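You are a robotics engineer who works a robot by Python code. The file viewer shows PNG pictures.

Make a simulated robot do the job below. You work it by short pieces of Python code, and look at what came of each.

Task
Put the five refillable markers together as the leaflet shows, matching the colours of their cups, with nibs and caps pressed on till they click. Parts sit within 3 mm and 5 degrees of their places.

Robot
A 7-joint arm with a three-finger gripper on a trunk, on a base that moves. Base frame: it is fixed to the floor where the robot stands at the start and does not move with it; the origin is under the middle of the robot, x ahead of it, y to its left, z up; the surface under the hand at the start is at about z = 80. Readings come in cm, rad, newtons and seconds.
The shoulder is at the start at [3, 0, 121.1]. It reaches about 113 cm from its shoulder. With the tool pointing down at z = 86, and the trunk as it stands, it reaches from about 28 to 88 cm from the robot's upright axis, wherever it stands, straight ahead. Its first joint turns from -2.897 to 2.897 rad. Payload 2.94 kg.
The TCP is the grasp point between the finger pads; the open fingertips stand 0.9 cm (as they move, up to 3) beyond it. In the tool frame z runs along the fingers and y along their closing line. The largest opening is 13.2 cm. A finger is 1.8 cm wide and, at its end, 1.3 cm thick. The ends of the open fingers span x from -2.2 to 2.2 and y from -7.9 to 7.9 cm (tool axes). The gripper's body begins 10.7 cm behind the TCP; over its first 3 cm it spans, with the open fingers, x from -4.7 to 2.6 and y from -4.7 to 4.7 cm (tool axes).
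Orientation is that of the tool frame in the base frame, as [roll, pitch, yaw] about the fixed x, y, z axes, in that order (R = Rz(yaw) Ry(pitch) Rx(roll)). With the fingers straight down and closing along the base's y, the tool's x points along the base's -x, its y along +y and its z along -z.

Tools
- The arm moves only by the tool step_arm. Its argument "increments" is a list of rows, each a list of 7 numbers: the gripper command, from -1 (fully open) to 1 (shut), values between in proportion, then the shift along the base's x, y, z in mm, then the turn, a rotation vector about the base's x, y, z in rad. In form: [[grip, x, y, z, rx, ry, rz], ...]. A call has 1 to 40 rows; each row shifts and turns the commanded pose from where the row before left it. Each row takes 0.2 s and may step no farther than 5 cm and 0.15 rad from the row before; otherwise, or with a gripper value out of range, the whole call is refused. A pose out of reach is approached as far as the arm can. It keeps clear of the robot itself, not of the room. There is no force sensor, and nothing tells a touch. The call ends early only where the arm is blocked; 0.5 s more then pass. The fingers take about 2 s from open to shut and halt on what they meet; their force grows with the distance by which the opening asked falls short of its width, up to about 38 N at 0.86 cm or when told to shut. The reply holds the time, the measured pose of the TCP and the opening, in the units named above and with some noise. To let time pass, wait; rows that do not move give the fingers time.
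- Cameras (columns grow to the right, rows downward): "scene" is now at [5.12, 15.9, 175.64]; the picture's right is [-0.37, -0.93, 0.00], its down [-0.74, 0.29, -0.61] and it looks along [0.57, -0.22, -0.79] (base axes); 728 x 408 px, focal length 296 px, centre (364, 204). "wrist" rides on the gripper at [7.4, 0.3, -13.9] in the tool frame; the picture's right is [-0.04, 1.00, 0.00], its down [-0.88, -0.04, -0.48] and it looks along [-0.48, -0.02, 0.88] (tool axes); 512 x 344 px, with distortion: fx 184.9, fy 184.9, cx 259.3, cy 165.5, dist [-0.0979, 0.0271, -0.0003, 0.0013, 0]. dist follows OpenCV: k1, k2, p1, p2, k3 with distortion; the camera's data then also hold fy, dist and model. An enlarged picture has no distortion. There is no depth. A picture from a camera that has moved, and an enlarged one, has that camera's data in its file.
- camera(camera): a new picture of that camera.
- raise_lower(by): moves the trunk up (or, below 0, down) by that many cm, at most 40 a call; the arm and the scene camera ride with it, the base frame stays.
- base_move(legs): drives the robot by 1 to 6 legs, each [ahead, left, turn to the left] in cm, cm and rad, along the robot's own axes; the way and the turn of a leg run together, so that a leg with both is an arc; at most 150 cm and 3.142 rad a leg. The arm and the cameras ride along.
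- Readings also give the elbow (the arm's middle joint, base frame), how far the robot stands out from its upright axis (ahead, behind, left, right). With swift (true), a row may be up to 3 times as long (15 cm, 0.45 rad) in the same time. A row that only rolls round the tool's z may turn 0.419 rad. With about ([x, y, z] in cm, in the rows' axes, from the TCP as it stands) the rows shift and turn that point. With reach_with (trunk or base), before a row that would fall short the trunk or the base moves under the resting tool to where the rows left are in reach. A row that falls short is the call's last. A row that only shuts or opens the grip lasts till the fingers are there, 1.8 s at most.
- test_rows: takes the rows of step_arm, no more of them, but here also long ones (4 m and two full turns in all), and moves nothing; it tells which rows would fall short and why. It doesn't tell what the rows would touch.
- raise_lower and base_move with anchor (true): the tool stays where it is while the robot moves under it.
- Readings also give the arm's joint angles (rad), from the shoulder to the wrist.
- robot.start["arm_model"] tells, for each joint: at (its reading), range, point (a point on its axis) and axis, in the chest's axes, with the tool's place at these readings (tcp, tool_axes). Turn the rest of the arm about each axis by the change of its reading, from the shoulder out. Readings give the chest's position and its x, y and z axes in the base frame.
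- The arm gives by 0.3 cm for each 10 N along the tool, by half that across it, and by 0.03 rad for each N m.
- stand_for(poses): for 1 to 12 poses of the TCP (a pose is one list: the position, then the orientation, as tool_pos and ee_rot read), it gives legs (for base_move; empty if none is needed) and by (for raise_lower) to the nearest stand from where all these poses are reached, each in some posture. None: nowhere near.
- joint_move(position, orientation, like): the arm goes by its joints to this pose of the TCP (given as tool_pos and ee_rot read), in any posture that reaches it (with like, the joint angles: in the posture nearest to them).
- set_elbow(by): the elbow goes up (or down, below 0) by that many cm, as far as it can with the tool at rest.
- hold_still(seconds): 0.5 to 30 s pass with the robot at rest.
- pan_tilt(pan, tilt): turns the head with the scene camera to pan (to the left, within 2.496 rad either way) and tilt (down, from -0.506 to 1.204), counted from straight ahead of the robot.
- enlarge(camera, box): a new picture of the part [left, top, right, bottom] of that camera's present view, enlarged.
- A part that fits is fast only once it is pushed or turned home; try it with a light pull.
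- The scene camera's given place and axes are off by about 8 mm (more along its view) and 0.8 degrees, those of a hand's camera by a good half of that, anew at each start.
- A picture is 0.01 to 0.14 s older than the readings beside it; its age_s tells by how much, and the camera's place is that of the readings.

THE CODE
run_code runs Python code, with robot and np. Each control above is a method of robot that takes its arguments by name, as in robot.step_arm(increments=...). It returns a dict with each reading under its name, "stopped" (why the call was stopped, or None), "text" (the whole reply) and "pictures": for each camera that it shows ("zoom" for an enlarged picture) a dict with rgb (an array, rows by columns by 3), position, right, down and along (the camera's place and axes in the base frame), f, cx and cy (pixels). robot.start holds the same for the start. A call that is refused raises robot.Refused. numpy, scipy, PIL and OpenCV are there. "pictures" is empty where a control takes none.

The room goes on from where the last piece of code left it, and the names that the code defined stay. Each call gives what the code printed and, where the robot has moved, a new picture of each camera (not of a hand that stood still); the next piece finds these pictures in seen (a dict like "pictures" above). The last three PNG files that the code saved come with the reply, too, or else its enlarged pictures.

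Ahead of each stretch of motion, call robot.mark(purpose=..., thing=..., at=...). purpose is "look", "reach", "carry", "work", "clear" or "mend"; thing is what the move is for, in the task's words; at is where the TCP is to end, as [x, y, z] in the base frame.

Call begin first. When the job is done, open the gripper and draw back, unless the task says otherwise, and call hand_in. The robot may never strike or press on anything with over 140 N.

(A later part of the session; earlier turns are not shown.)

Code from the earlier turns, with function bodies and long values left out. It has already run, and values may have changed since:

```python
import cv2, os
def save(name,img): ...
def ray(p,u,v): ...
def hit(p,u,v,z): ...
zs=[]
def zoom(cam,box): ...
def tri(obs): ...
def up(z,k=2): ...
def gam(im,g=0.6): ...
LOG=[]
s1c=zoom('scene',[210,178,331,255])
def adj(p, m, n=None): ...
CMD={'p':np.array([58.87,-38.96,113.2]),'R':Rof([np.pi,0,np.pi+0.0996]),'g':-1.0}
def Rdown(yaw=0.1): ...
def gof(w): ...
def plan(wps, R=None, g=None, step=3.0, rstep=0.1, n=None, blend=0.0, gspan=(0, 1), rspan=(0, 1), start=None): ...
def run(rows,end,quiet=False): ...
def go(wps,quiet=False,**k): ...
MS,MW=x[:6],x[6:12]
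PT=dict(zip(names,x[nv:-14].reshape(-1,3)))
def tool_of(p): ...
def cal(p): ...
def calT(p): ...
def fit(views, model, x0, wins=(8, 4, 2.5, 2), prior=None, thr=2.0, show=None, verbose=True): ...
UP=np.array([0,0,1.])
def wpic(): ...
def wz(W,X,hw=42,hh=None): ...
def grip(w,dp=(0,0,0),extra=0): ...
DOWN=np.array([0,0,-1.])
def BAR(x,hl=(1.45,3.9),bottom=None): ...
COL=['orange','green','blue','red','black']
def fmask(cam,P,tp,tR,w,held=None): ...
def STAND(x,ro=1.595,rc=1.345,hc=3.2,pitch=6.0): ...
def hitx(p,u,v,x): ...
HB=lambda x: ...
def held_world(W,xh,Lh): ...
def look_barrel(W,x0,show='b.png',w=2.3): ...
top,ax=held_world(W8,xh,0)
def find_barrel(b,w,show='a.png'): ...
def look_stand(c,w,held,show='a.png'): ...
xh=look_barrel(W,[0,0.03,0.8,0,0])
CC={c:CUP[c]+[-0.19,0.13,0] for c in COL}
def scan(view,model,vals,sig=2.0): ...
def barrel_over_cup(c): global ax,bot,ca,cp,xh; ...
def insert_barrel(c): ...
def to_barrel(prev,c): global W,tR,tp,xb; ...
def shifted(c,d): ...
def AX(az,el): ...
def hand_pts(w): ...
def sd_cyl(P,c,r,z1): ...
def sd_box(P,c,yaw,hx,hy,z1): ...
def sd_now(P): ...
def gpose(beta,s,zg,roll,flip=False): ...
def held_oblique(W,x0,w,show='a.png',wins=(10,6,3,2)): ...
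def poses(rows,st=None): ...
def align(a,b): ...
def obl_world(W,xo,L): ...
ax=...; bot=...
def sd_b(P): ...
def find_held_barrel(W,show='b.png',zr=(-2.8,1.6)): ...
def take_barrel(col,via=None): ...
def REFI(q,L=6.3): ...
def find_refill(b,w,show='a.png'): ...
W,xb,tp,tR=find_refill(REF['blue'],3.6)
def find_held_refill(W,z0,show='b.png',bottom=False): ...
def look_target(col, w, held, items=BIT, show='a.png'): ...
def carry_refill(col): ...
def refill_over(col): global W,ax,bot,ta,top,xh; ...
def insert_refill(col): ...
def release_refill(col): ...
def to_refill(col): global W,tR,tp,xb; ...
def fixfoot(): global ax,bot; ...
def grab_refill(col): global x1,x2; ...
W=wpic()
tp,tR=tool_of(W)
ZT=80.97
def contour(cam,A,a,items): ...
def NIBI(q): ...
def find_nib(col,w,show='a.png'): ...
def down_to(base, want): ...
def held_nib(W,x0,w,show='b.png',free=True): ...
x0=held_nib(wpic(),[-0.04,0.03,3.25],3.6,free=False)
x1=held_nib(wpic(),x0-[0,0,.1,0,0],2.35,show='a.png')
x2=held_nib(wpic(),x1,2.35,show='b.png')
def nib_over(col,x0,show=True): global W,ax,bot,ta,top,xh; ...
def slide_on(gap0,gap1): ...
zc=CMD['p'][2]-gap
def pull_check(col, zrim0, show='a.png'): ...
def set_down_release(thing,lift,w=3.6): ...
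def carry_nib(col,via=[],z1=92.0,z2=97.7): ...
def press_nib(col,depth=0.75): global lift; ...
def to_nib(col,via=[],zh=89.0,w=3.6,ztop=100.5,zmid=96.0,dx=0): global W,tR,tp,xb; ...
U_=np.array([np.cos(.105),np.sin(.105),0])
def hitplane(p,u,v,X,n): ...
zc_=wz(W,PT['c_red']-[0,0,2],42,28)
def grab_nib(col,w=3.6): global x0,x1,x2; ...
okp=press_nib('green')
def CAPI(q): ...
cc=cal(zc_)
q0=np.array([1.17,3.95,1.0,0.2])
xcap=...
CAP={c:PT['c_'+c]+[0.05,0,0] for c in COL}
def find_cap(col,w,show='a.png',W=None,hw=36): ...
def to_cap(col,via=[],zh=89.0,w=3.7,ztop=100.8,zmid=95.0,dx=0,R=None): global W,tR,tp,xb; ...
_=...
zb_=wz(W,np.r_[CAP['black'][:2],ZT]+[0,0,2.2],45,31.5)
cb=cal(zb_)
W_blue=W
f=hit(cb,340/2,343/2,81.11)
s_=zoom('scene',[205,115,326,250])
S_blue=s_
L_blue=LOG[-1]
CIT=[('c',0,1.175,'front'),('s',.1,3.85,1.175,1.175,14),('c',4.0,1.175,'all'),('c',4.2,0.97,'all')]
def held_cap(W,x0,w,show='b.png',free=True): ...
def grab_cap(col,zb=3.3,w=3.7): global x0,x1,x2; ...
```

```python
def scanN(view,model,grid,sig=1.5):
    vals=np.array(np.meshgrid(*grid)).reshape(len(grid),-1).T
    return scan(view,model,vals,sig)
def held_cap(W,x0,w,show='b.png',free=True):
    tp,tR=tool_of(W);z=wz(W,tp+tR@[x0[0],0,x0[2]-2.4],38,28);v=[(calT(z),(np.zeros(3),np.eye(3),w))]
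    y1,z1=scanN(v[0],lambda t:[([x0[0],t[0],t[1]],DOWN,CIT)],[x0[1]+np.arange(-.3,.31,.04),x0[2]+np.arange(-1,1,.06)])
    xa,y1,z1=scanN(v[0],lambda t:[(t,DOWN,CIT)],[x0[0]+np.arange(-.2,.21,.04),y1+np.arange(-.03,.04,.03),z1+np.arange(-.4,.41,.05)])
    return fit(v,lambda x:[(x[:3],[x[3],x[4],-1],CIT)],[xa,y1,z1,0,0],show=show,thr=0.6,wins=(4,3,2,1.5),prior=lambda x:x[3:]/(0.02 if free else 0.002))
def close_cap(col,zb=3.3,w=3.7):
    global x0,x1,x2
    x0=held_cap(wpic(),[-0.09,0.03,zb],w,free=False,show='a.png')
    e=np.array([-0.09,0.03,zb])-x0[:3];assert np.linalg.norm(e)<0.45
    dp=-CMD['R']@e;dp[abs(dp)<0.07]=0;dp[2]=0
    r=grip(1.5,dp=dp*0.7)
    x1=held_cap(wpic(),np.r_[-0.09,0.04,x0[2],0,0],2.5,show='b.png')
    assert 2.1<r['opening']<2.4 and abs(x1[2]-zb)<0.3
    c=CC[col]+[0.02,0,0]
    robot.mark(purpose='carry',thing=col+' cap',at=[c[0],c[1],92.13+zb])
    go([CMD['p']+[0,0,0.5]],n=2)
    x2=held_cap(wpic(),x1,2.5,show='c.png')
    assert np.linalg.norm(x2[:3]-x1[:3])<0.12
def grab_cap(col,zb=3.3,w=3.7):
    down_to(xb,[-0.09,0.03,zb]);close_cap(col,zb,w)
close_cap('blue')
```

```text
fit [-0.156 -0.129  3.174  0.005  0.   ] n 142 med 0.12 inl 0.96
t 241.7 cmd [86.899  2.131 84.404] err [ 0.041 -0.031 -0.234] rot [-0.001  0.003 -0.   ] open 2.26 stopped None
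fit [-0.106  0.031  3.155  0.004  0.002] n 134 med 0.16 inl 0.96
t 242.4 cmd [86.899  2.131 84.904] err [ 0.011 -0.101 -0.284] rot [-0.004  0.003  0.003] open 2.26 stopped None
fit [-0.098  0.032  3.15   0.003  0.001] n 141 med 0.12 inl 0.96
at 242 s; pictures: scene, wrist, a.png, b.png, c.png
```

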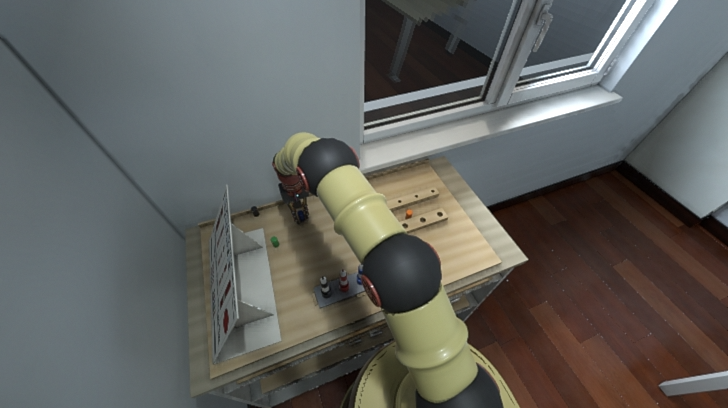

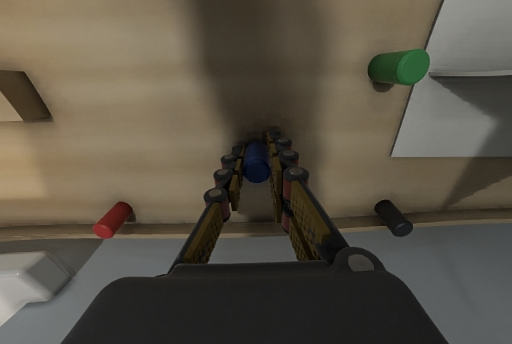

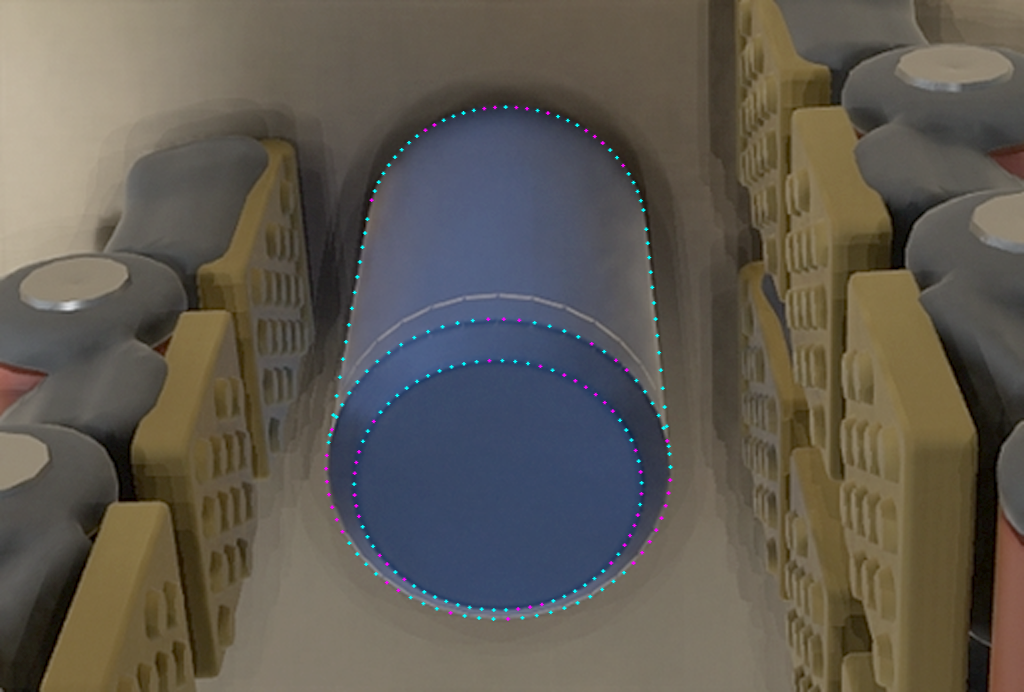

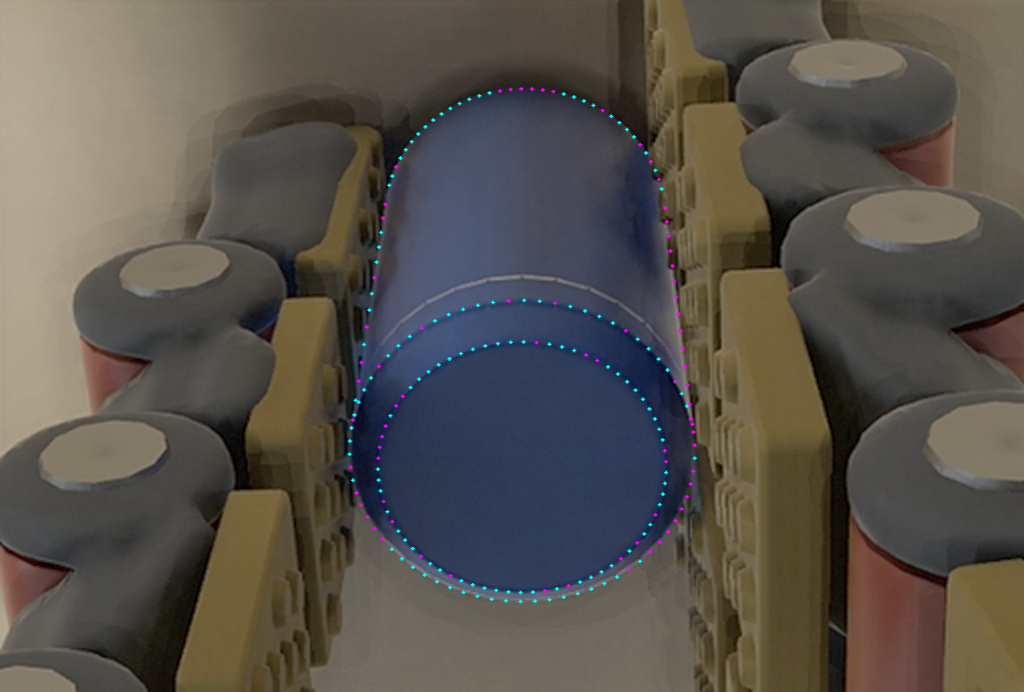

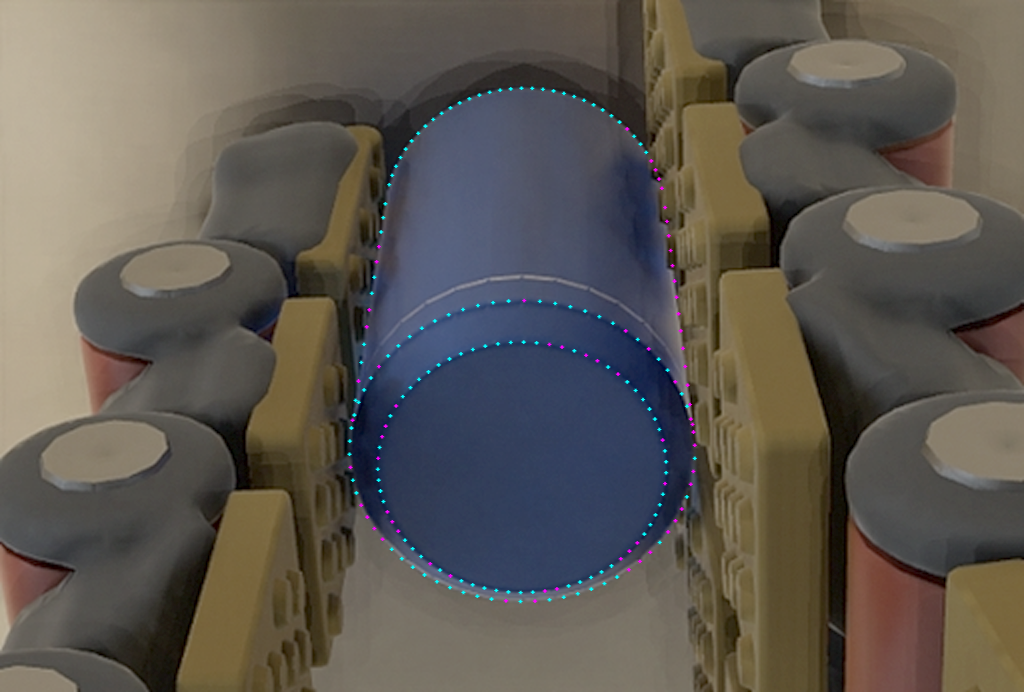

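```python
BIT3=[('c',1.4,1.097,'front'),('c',1.4,.845,'front'),('c',-1.315,1.1,'front'),('c',-3.913,1.1,'front'),('s',1.3,-4.8,1.1,1.1)]
def cap_over(col,x0,show=True):
    global W,top,ta,xh,bot,ax
    W,rim,ta=look_target(col,2.25,(1.22,x0[2]-4.2,x0[2]+.05),items=BIT3,show='a.png' if show else None);top=rim+1.4*ta
    xh=held_cap(W,x0,2.5,show='b.png' if show else None);bot,ax=held_world(W,xh,0);print('cap base - collar',bot-top,'tilt',ax-ta)
def carry_cap(col,via=[],z1=93.0,R=None,rspan=(0,1)):
    c=CC[col]+[0.02,0,0];p=CMD['p'].copy();zh=96.15+x2[2]+0.15
    go([[p[0],p[1],z1]]+via+[[c[0]+4,c[1]+.43,zh+1.6],[c[0],c[1],zh+1.6],[c[0],c[1],zh]],blend=2.5,step=3.3,R=R,rspan=rspan)
    cap_over(col,x2)
carry_cap('blue')
```

```text
t 247.0 cmd [ 56.21 -13.37  99.45] err [ 0.05 -0.22 -0.29] rot [-0.004  0.003  0.003] open 2.23 stopped None
fit [ 56.191 -13.533  85.431   0.      0.002   0.107] n 922 med 0.12 inl 0.97
fit [ 0.026 -0.044  0.004  0.   ] n 147 med 0.15 inl 0.97
fit [-0.101  0.042  3.197  0.018  0.006] n 135 med 0.14 inl 0.92
cap base - collar [ 0.002 -0.006  3.926] tilt [-0.02   0.006 -0.   ]
at 247 s; pictures: scene, wrist, a.png, b.png
```

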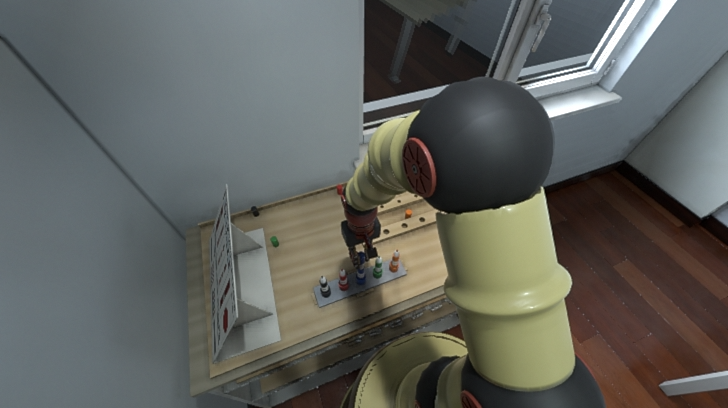

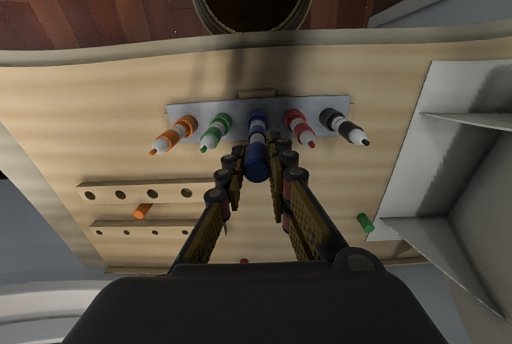

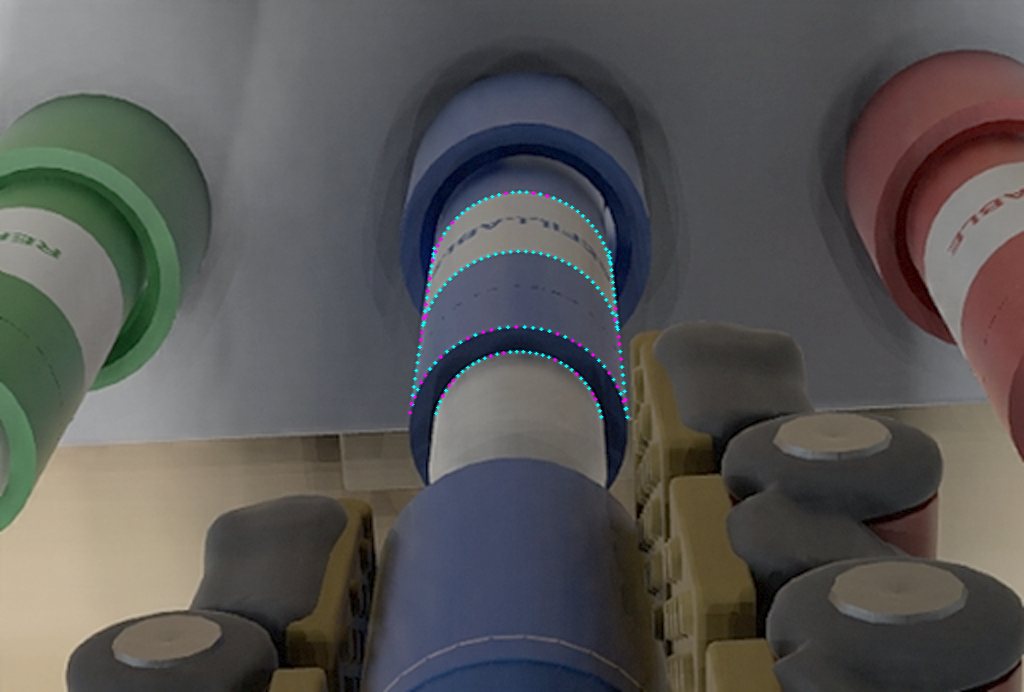

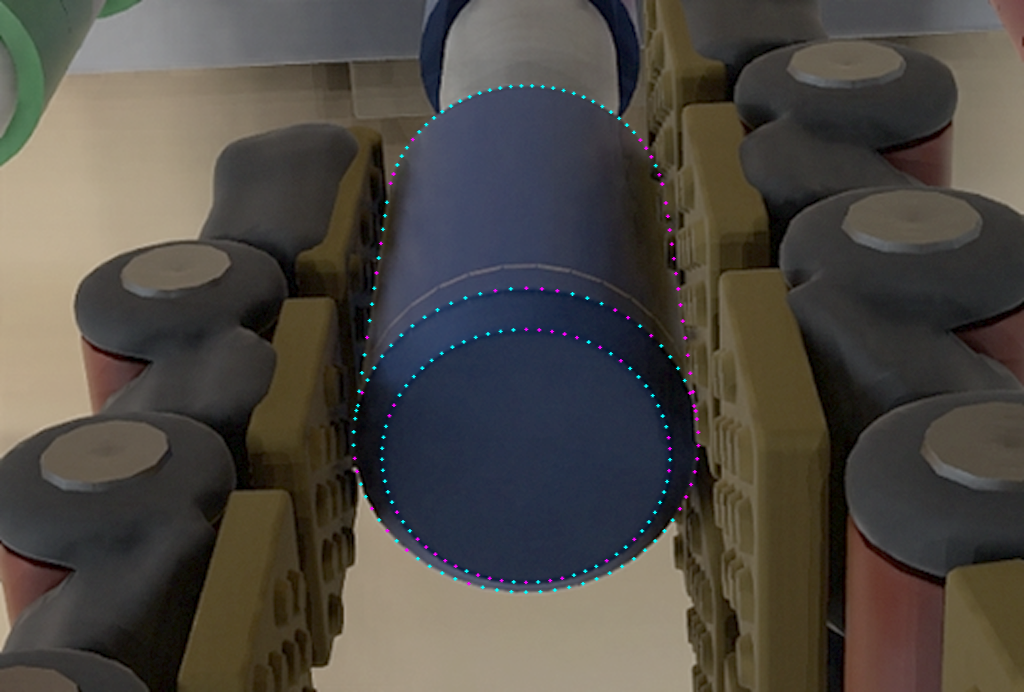

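```python
def slide_cap(gap0,gap1):
    tp,tR=tool_of(W);Q=align(ax,ta) if np.linalg.norm(ax-ta)>0.012 else np.eye(3)
    b2=tp+Q@(bot-tp);d=top-b2;p=CMD['p'].copy();h1=max(0,-d[2]-gap0)
    rows,e=plan([p+[d[0],d[1],-h1]],n=2,R=Q@CMD['R']);rows2,e=plan([p+d+[0,0,gap1]],n=4,start=e)
    return run(rows+rows2,e)
def pull_check_cap(col,show='c.png'):
    W,xs,cp,ca=look_stand(col,2.25,(1.22,xh[2]-4.2,9),show=None);tp,tR=tool_of(W)
    x=held_cap(W,xh,2.5,show=None);a=np.array([x[3],x[4],-1.]);zr0=x[2]+1.4
    z=wz(W,tp+tR@[0,0,zr0],40,32);v=(calT(z),(np.zeros(3),np.eye(3),2.45))
    IT=[('c',-1.315,1.1,'front'),('c',-3.913,1.1,'front'),('s',-0.3,-4.8,1.1,1.1)]
    t1=scan(v,lambda t:[(x[:3]-(1.4+t)*a,a,IT[:2])],np.arange(-0.5,1.4,0.03))
    y=fit([v],lambda y:[(x[:3]-(1.4+y[0])*a+[0,y[1],0],a+[0,y[2],0],IT)],[t1,0,0],wins=(5,3,2),show=show,thr=0.8)
    lift=(tp+tR@x[:3]-cp)[2]-6.71
    print('hand raised by %.2f; barrel left behind by %.2f'%(lift,y[0]));return lift,y[0]
def press_cap(col,depth=0.75):
    global lift
    assert np.hypot(*(bot-top)[:2])<0.5 and 3.2<(bot-top)[2]<4.8
    slide_cap(3.2,0.45);cap_over(col,xh,show=False)
    assert np.hypot(*(bot-top)[:2])<0.2 and 0.1<(bot-top)[2]<0.8
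    robot.mark(purpose='work',thing=col+' cap',at=list(CMD['p']+[0,0,-0.4]))
    zc=CMD['p'][2]-(bot-top)[2];xy=(CMD['p']+top-bot)[:2]
    rows,e=plan([np.r_[xy,zc+0.05]],n=2);rows2,e=plan([np.r_[xy-[0.08,0],zc-depth]],n=4,start=e)
    run(rows+rows2,e);cap_over(col,xh)
    assert abs((bot-top)[2])<0.25
    go([np.r_[xy,zc+0.65]],n=4)
    lift,behind=pull_check_cap(col)
    return lift>0.35 and behind<0.25
okp=press_cap('blue');print(okp)
```

```text
t 248.6 cmd [ 56.273 -13.385  95.974] err [ 0.047 -0.315 -0.204] rot [-0.     0.002 -0.   ] open 2.23 stopped None
fit [ 56.364 -13.499  85.442  -0.      0.002   0.108] n 834 med 0.11 inl 0.98
fit [ 0.007 -0.042  0.001  0.002] n 92 med 0.09 inl 0.99
fit [-0.051  0.053  3.161  0.01   0.004] n 126 med 0.18 inl 0.89
cap base - collar [-0.111 -0.006  0.557] tilt [ 0.006 -0.005 -0.   ]
t 250.3 cmd [ 56.304 -13.379  94.667] err [ 0.116 -0.201  0.593] rot [ 0.002  0.001 -0.   ] open 2.23 stopped None
fit [ 56.414 -13.494  85.444   0.001   0.002   0.108] n 846 med 0.12 inl 0.98
fit [ 0.119 -0.06   0.014 -0.   ] n 89 med 0.08 inl 0.97
fit [-0.101  0.04   3.191  0.011  0.008] n 123 med 0.17 inl 0.98
cap base - collar [ 0.012  0.001 -0.012] tilt [-0.009 -0.001  0.   ]
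t 251.6 cmd [ 56.384 -13.379  96.067] err [-0.134 -0.291 -0.137] rot [ 0.002  0.003 -0.   ] open 2.23 stopped None
fit [ 56.305 -13.44   85.457   0.      0.002   0.108] n 848 med 0.11 inl 0.98
fit [-0.095  0.04   3.189  0.009  0.008] n 124 med 0.14 inl 0.93
fit [ 0.054 -0.    -0.   ] n 92 med 0.22 inl 0.98
hand raised by 0.66; barrel left behind by 0.05
True
at 252 s; pictures: scene, wrist, a.png, b.png, c.png
```

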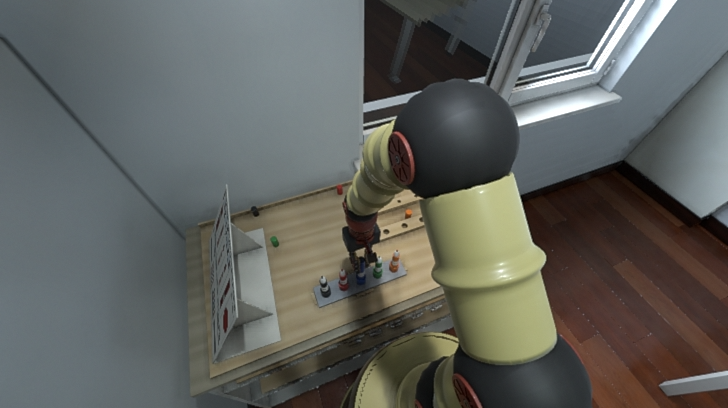

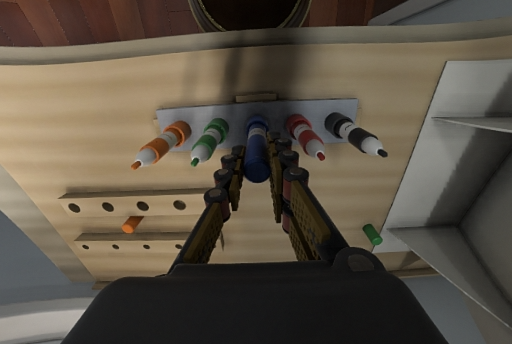

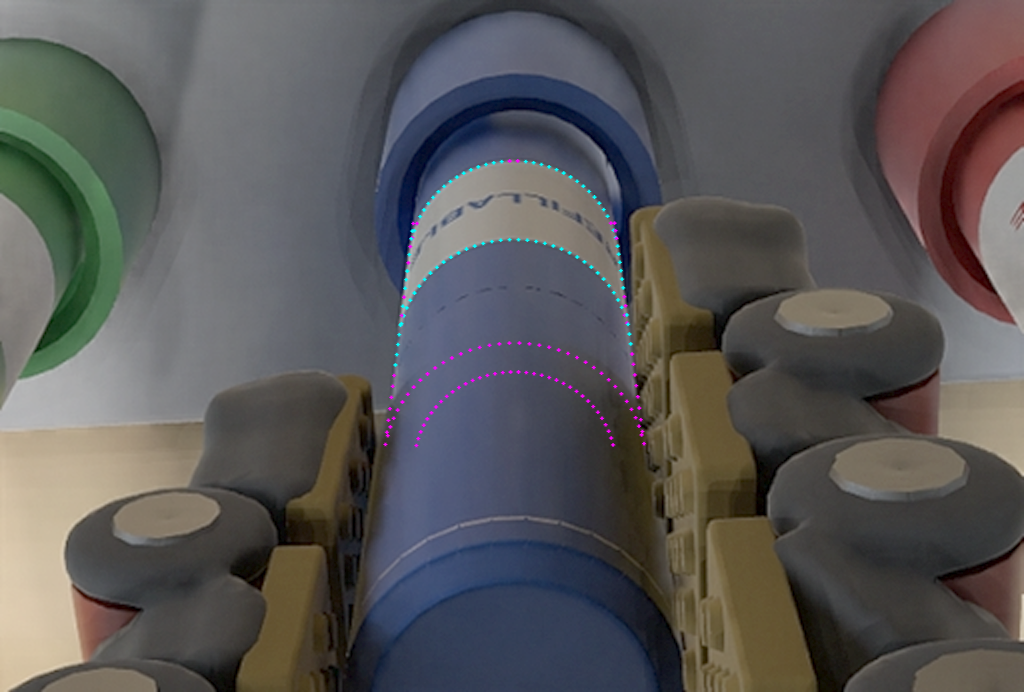

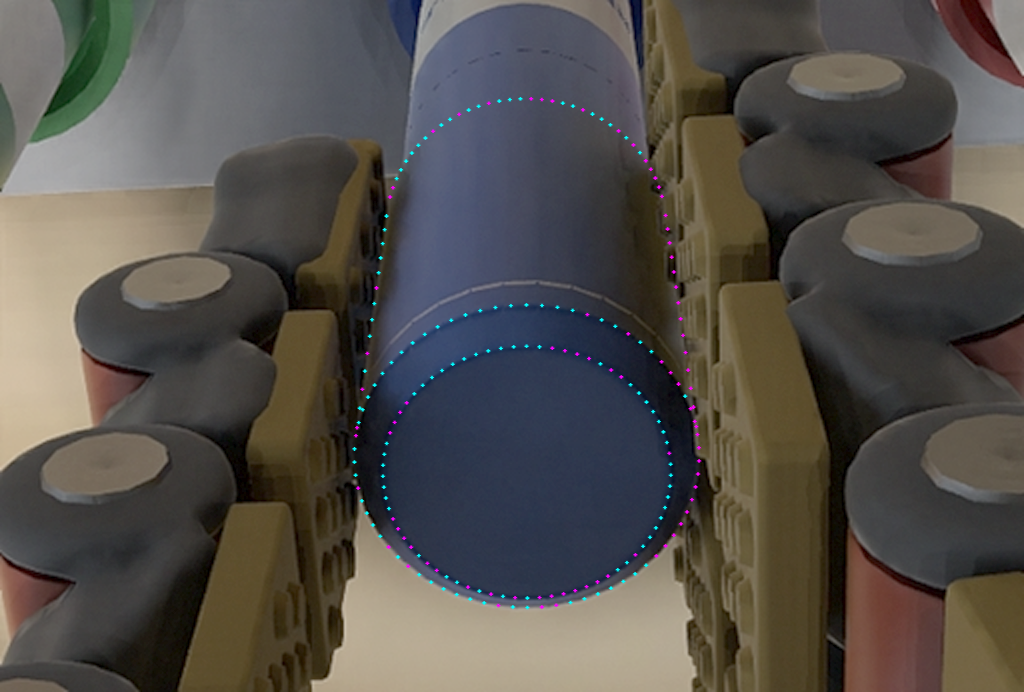

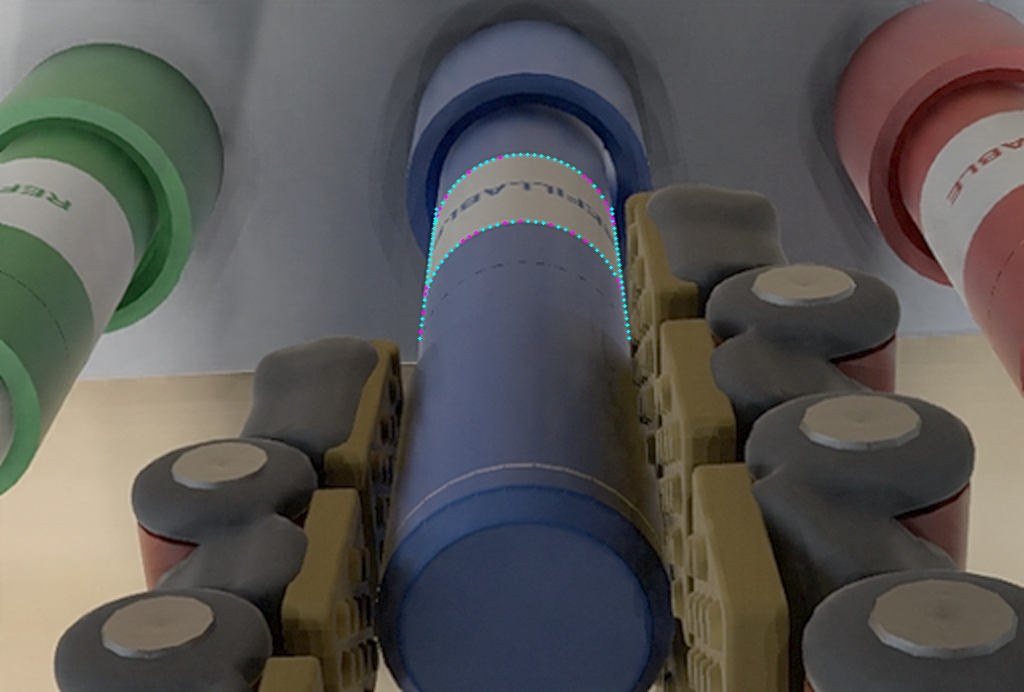

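```python
cS0=adj(zs[1],MS);near=hit(cS0,424.5,344.5,107.35);far=hit(adj(zs[0],MS),208.5,36.5,107.35);print('leaflet top back edge',near,far)
foot,_=tri([(adj(s1c,MS),643/2,726/2),(adj(zc,MS),178.5,394.5)]);print('strut foot',foot,_)
ld=(far-near)/np.linalg.norm(far-near)
print('strut edge',[hitplane(adj(s1c,MS),u/2,v/2,foot,ld) for u,v in ((470,598),(305,472))])
save('a.png',gam(cv2.resize(W_blue['rgb'][200:320,0:180],None,fx=6,fy=6,interpolation=cv2.INTER_CUBIC),.7))
# wrist width from the scene picture at the blue cap
cs_=adj(S_blue,MS);j6=np.array(L_blue['tool_pos'])+[0,0,26.8]
for u,v in ((754,228),(783,295),(820,365)):
    d=ray(cs_,u/2,v/2);o=cs_['position'];n=np.cross(d,UP);n/=np.linalg.norm(n);print('wrist half width',abs((j6-o)@n))
```

```text
leaflet top back edge [ 44.379  18.155 107.35 ] [ 86.318  20.721 107.35 ]
Traceback (most recent call last):
  File "code85", line 2, in <module>
    foot,_=tri([(adj(s1c,MS),643/2,726/2),(adj(zc,MS),178.5,394.5)]);print('strut foot',foot,_)
                                           ~~~^^^^^^^
  File "code16", line 18, in adj
    M=camRm(p);pos=np.array(p['position'])+M@m[:3];M=M@Rot.from_rotvec(m[3:]).as_matrix()
  File "code16", line 15, in camRm
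    M=np.stack([p['right'],p['down'],p['along']],1);U,_,Vt=np.linalg.svd(M);return U@Vt
                ~^^^^^^^^^
IndexError: invalid index to scalar variable.
at 252 s; pictures: none, as the robot has not moved
```

```python
foot=hit(adj(s1c,MS),643/2,726/2,81.25);print('strut foot',foot)
ld=(far-near)/np.linalg.norm(far-near)
print('strut edge',[hitplane(adj(s1c,MS),u/2,v/2,foot,ld) for u,v in ((470,598),(305,472))])
save('a.png',gam(cv2.resize(W_blue['rgb'][200:320,0:180],None,fx=6,fy=6,interpolation=cv2.INTER_CUBIC),.7))
cs_=adj(S_blue,MS);j6=np.array(L_blue['tool_pos'])+[0,0,26.8]
for u,v in ((754,228),(783,295),(820,365)):
    d=ray(cs_,u/2,v/2);o=cs_['position'];n=np.cross(d,UP);n/=np.linalg.norm(n);print('wrist half width',abs((j6-o)@n))
```

```text
strut foot [78.258 17.348 81.25 ]
strut edge [array([78.083, 20.204, 90.901]), array([77.944, 22.487, 98.996])]
wrist half width 4.147484833889465
wrist half width 3.8102599248040643
wrist half width 3.1004650546054746
at 252 s; pictures: a.png
```

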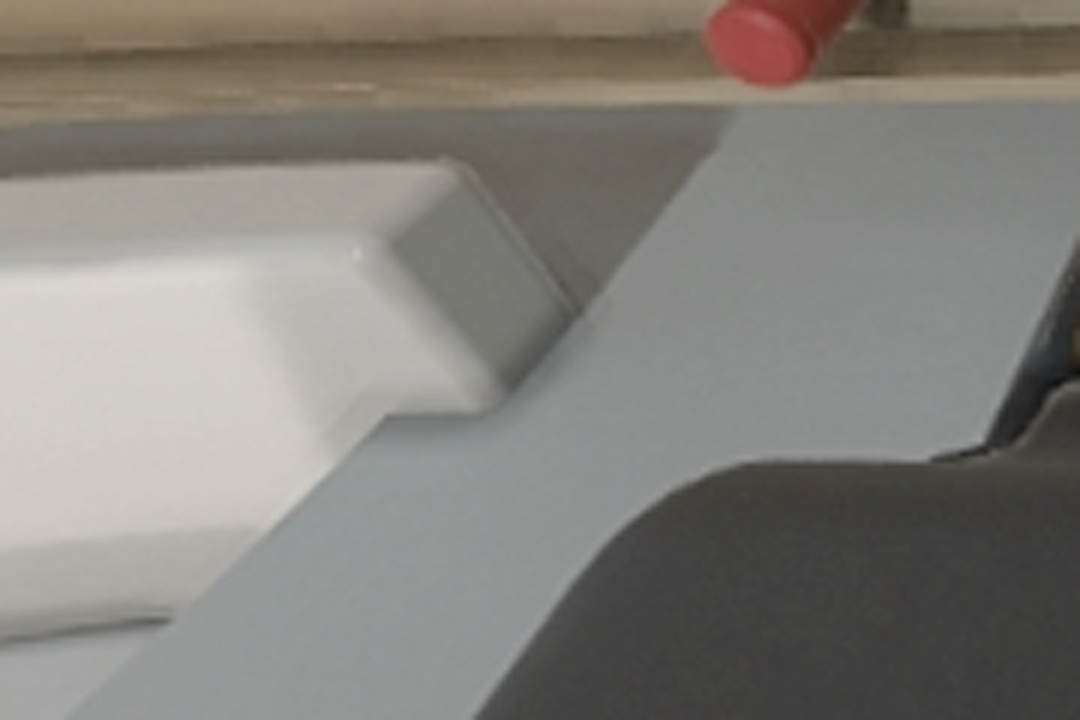

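```python
cw=cal(W_blue);a_=hit(cw,450/6,200+160/6,85.05);b_=hit(cw,580/6,200+315/6,85.05);print('sill corner',a_,'wall',b_,(b_-a_)@U_)
set_down_release('blue cap',0.68,w=3.7)
to_cap('green',ztop=102.3,zmid=94,R=Rdown(0.1))
```

```text
sill corner [100.649 -24.527  85.05 ] wall [106.413 -23.432  85.05 ] 5.846516209682065
t 252.4 cmd [ 56.384 -13.379  95.387] err [ 0.006 -0.251 -0.027] rot [ 0.002  0.003 -0.   ] open 2.23 stopped None
t 253.4 cmd [ 56.384 -13.379  95.387] err [ 0.076 -0.281 -0.147] rot [-0.001  0.004  0.002] open 3.65 stopped None
t 257.3 cmd [78.03 12.87 89.  ] err [ 0.02 -0.19 -0.22] rot [ 0.001  0.004 -0.   ] open 3.65 stopped None
fit [78.236 12.731 80.962] n 137 med 0.37 inl 0.96
green cap [78.236 12.731 80.962] in tool [-0.223 -0.059  7.912]
at 257 s; pictures: scene, wrist, a.png
```

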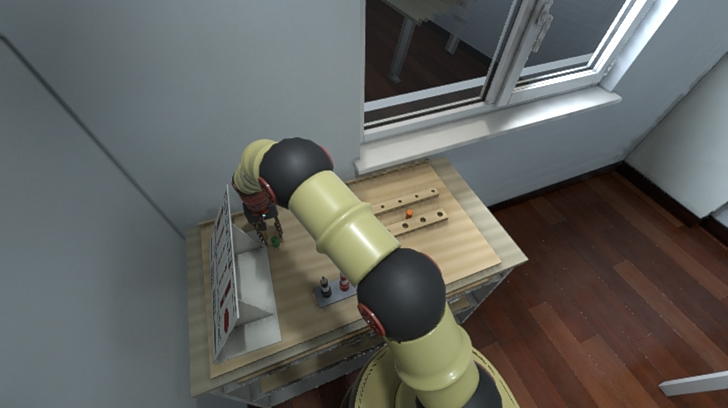

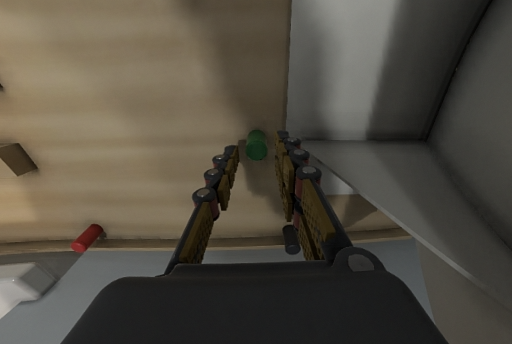

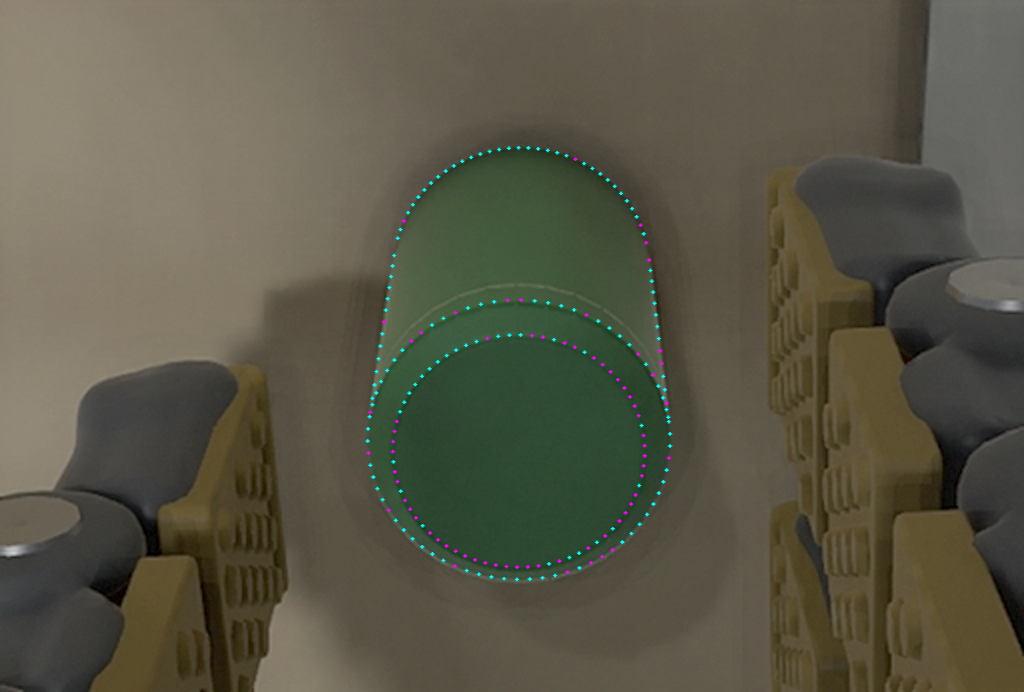

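```python
grab_cap('green',zb=3.35);carry_cap('green',z1=92)
```

```text
t 258.5 cmd [78.158 12.809 84.438] err [-0.028 -0.159 -0.228] rot [ 0.001  0.004 -0.   ] open 3.65 stopped None
fit [-0.093  0.108  3.173  0.004  0.001] n 151 med 0.14 inl 0.98
t 259.8 cmd [78.158 12.864 84.438] err [ 0.022 -0.134 -0.198] rot [-0.001  0.006 -0.001] open 2.19 stopped None
fit [-0.065  0.034  3.15   0.004 -0.003] n 131 med 0.13 inl 0.96
t 260.8 cmd [78.158 12.864 84.938] err [ 0.032 -0.054 -0.238] rot [-0.001  0.006 -0.001] open 2.19 stopped None
fit [-0.067  0.035  3.15   0.005 -0.003] n 136 med 0.13 inl 0.99
t 265.7 cmd [ 56.851 -19.336  99.45 ] err [ 0.129 -0.124 -0.18 ] rot [-0.001  0.006 -0.001] open 2.19 stopped None
fit [ 56.363 -13.428  85.441   0.      0.002   0.107] n 944 med 0.12 inl 0.99
fit [-0.102 -0.003  0.003  0.001] n 159 med 0.11 inl 0.98
fit [-0.061  0.036  3.174 -0.001  0.001] n 137 med 0.21 inl 0.98
cap base - collar [0.057 0.006 4.029] tilt [ 0.     0.001 -0.   ]
at 266 s; pictures: scene, wrist, c.png, a.png, b.png
```

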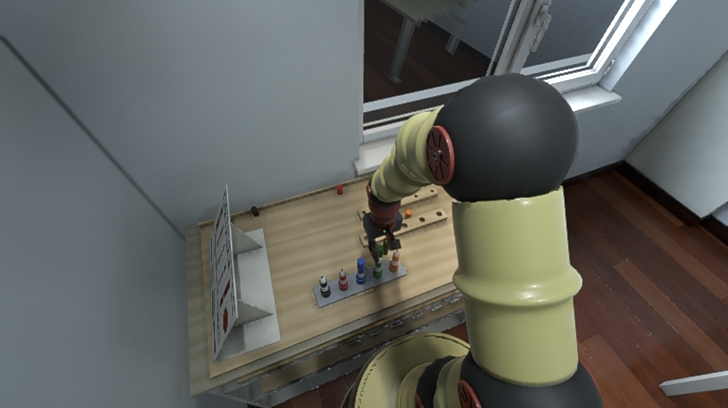

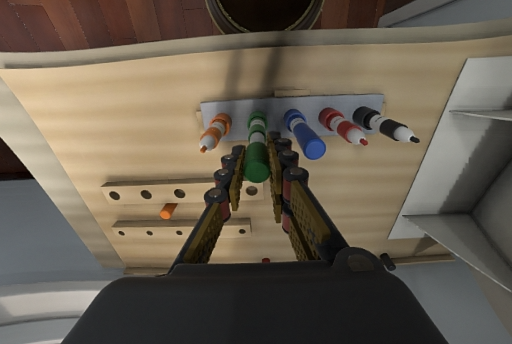

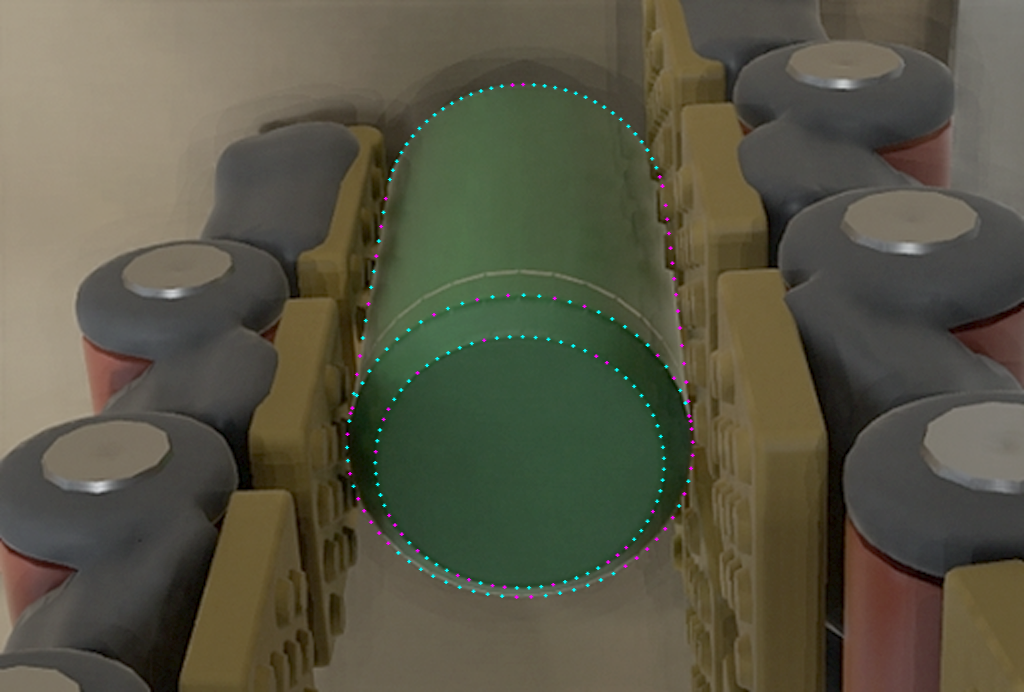

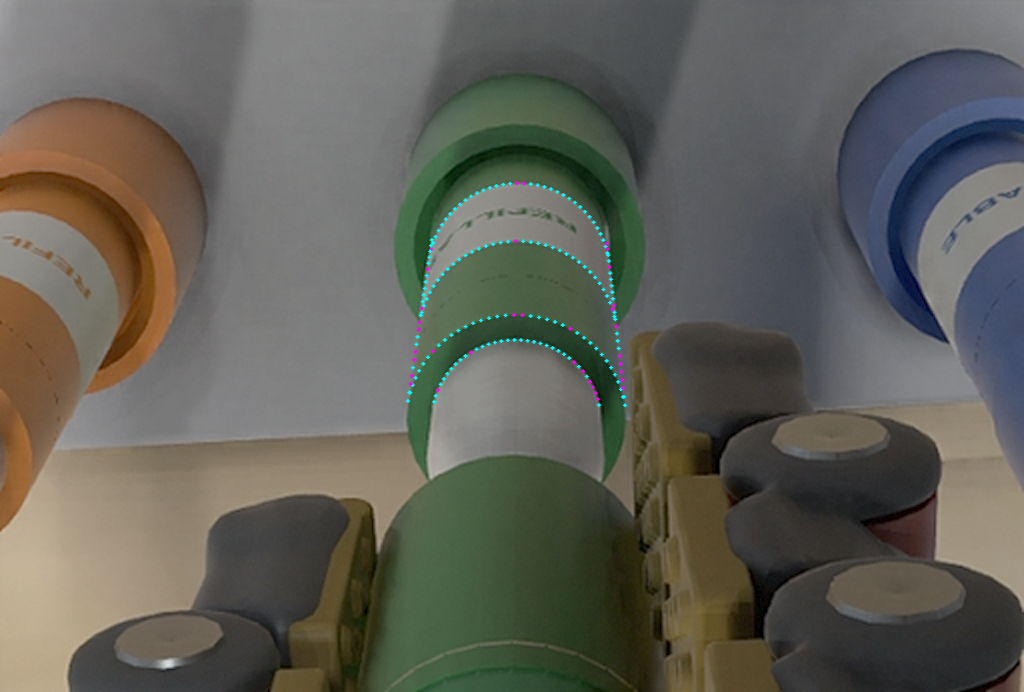

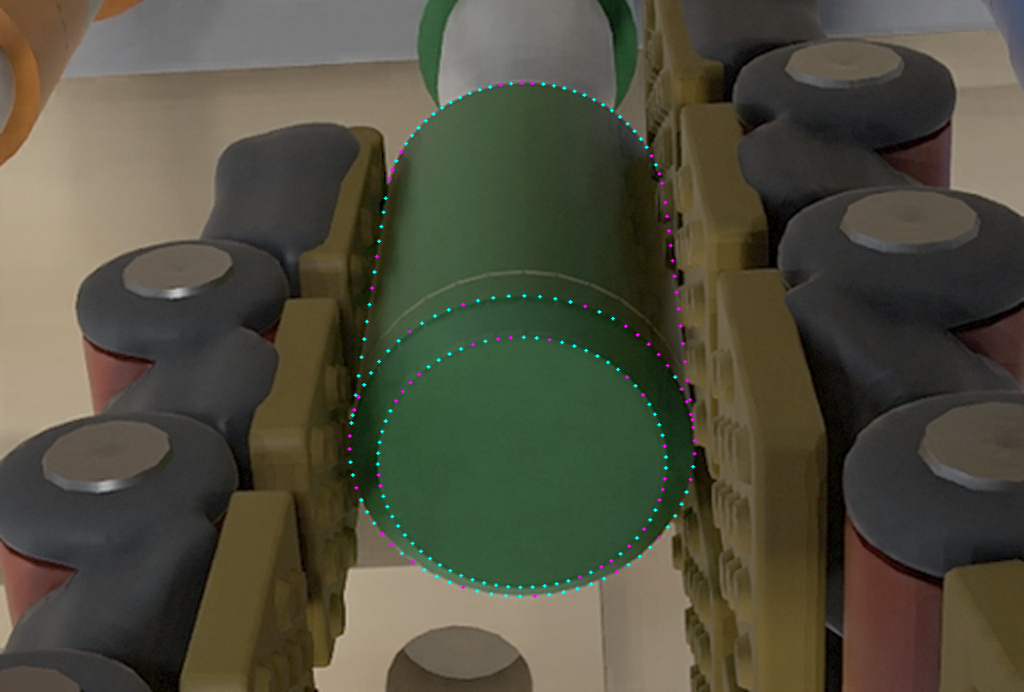

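```python
okp=press_cap('green');print(okp)
```

```text
t 267.3 cmd [ 56.794 -19.342  95.871] err [-0.024 -0.188 -0.221] rot [-0.     0.006 -0.001] open 2.19 stopped None
fit [ 56.353 -13.577  85.456   0.      0.003   0.104] n 876 med 0.12 inl 0.99
fit [-0.107 -0.012  0.001  0.001] n 91 med 0.1 inl 1.0
fit [-0.038  0.043  3.164 -0.005 -0.001] n 144 med 0.29 inl 0.97
cap base - collar [-0.091 -0.02   0.441] tilt [ 0.006  0.    -0.   ]
t 268.8 cmd [ 56.804 -19.322  94.68 ] err [ 0.416 -0.058  0.43 ] rot [-0.     0.006 -0.001] open 2.19 stopped None
fit [ 56.239 -13.44   85.32   -0.      0.004   0.108] n 891 med 0.12 inl 0.99
fit [0.059 0.012 0.018 0.004] n 90 med 0.07 inl 0.97
fit [-0.055  0.033  3.17  -0.007  0.002] n 126 med 0.25 inl 1.0
cap base - collar [-0.01  -0.004  0.027] tilt [-0.011 -0.     0.   ]
t 269.9 cmd [ 56.884 -19.322  96.08 ] err [ 0.056 -0.148 -0.29 ] rot [ 0.     0.004 -0.001] open 2.19 stopped None
fit [ 56.363 -13.45   85.33    0.      0.003   0.107] n 905 med 0.1 inl 0.99
fit [-0.055  0.034  3.165 -0.008  0.002] n 121 med 0.23 inl 0.99
fit [ 0.019  0.002 -0.001] n 104 med 0.13 inl 0.98
hand raised by 0.63; barrel left behind by 0.02
True
at 270 s; pictures: scene, wrist, a.png, b.png, c.png
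```

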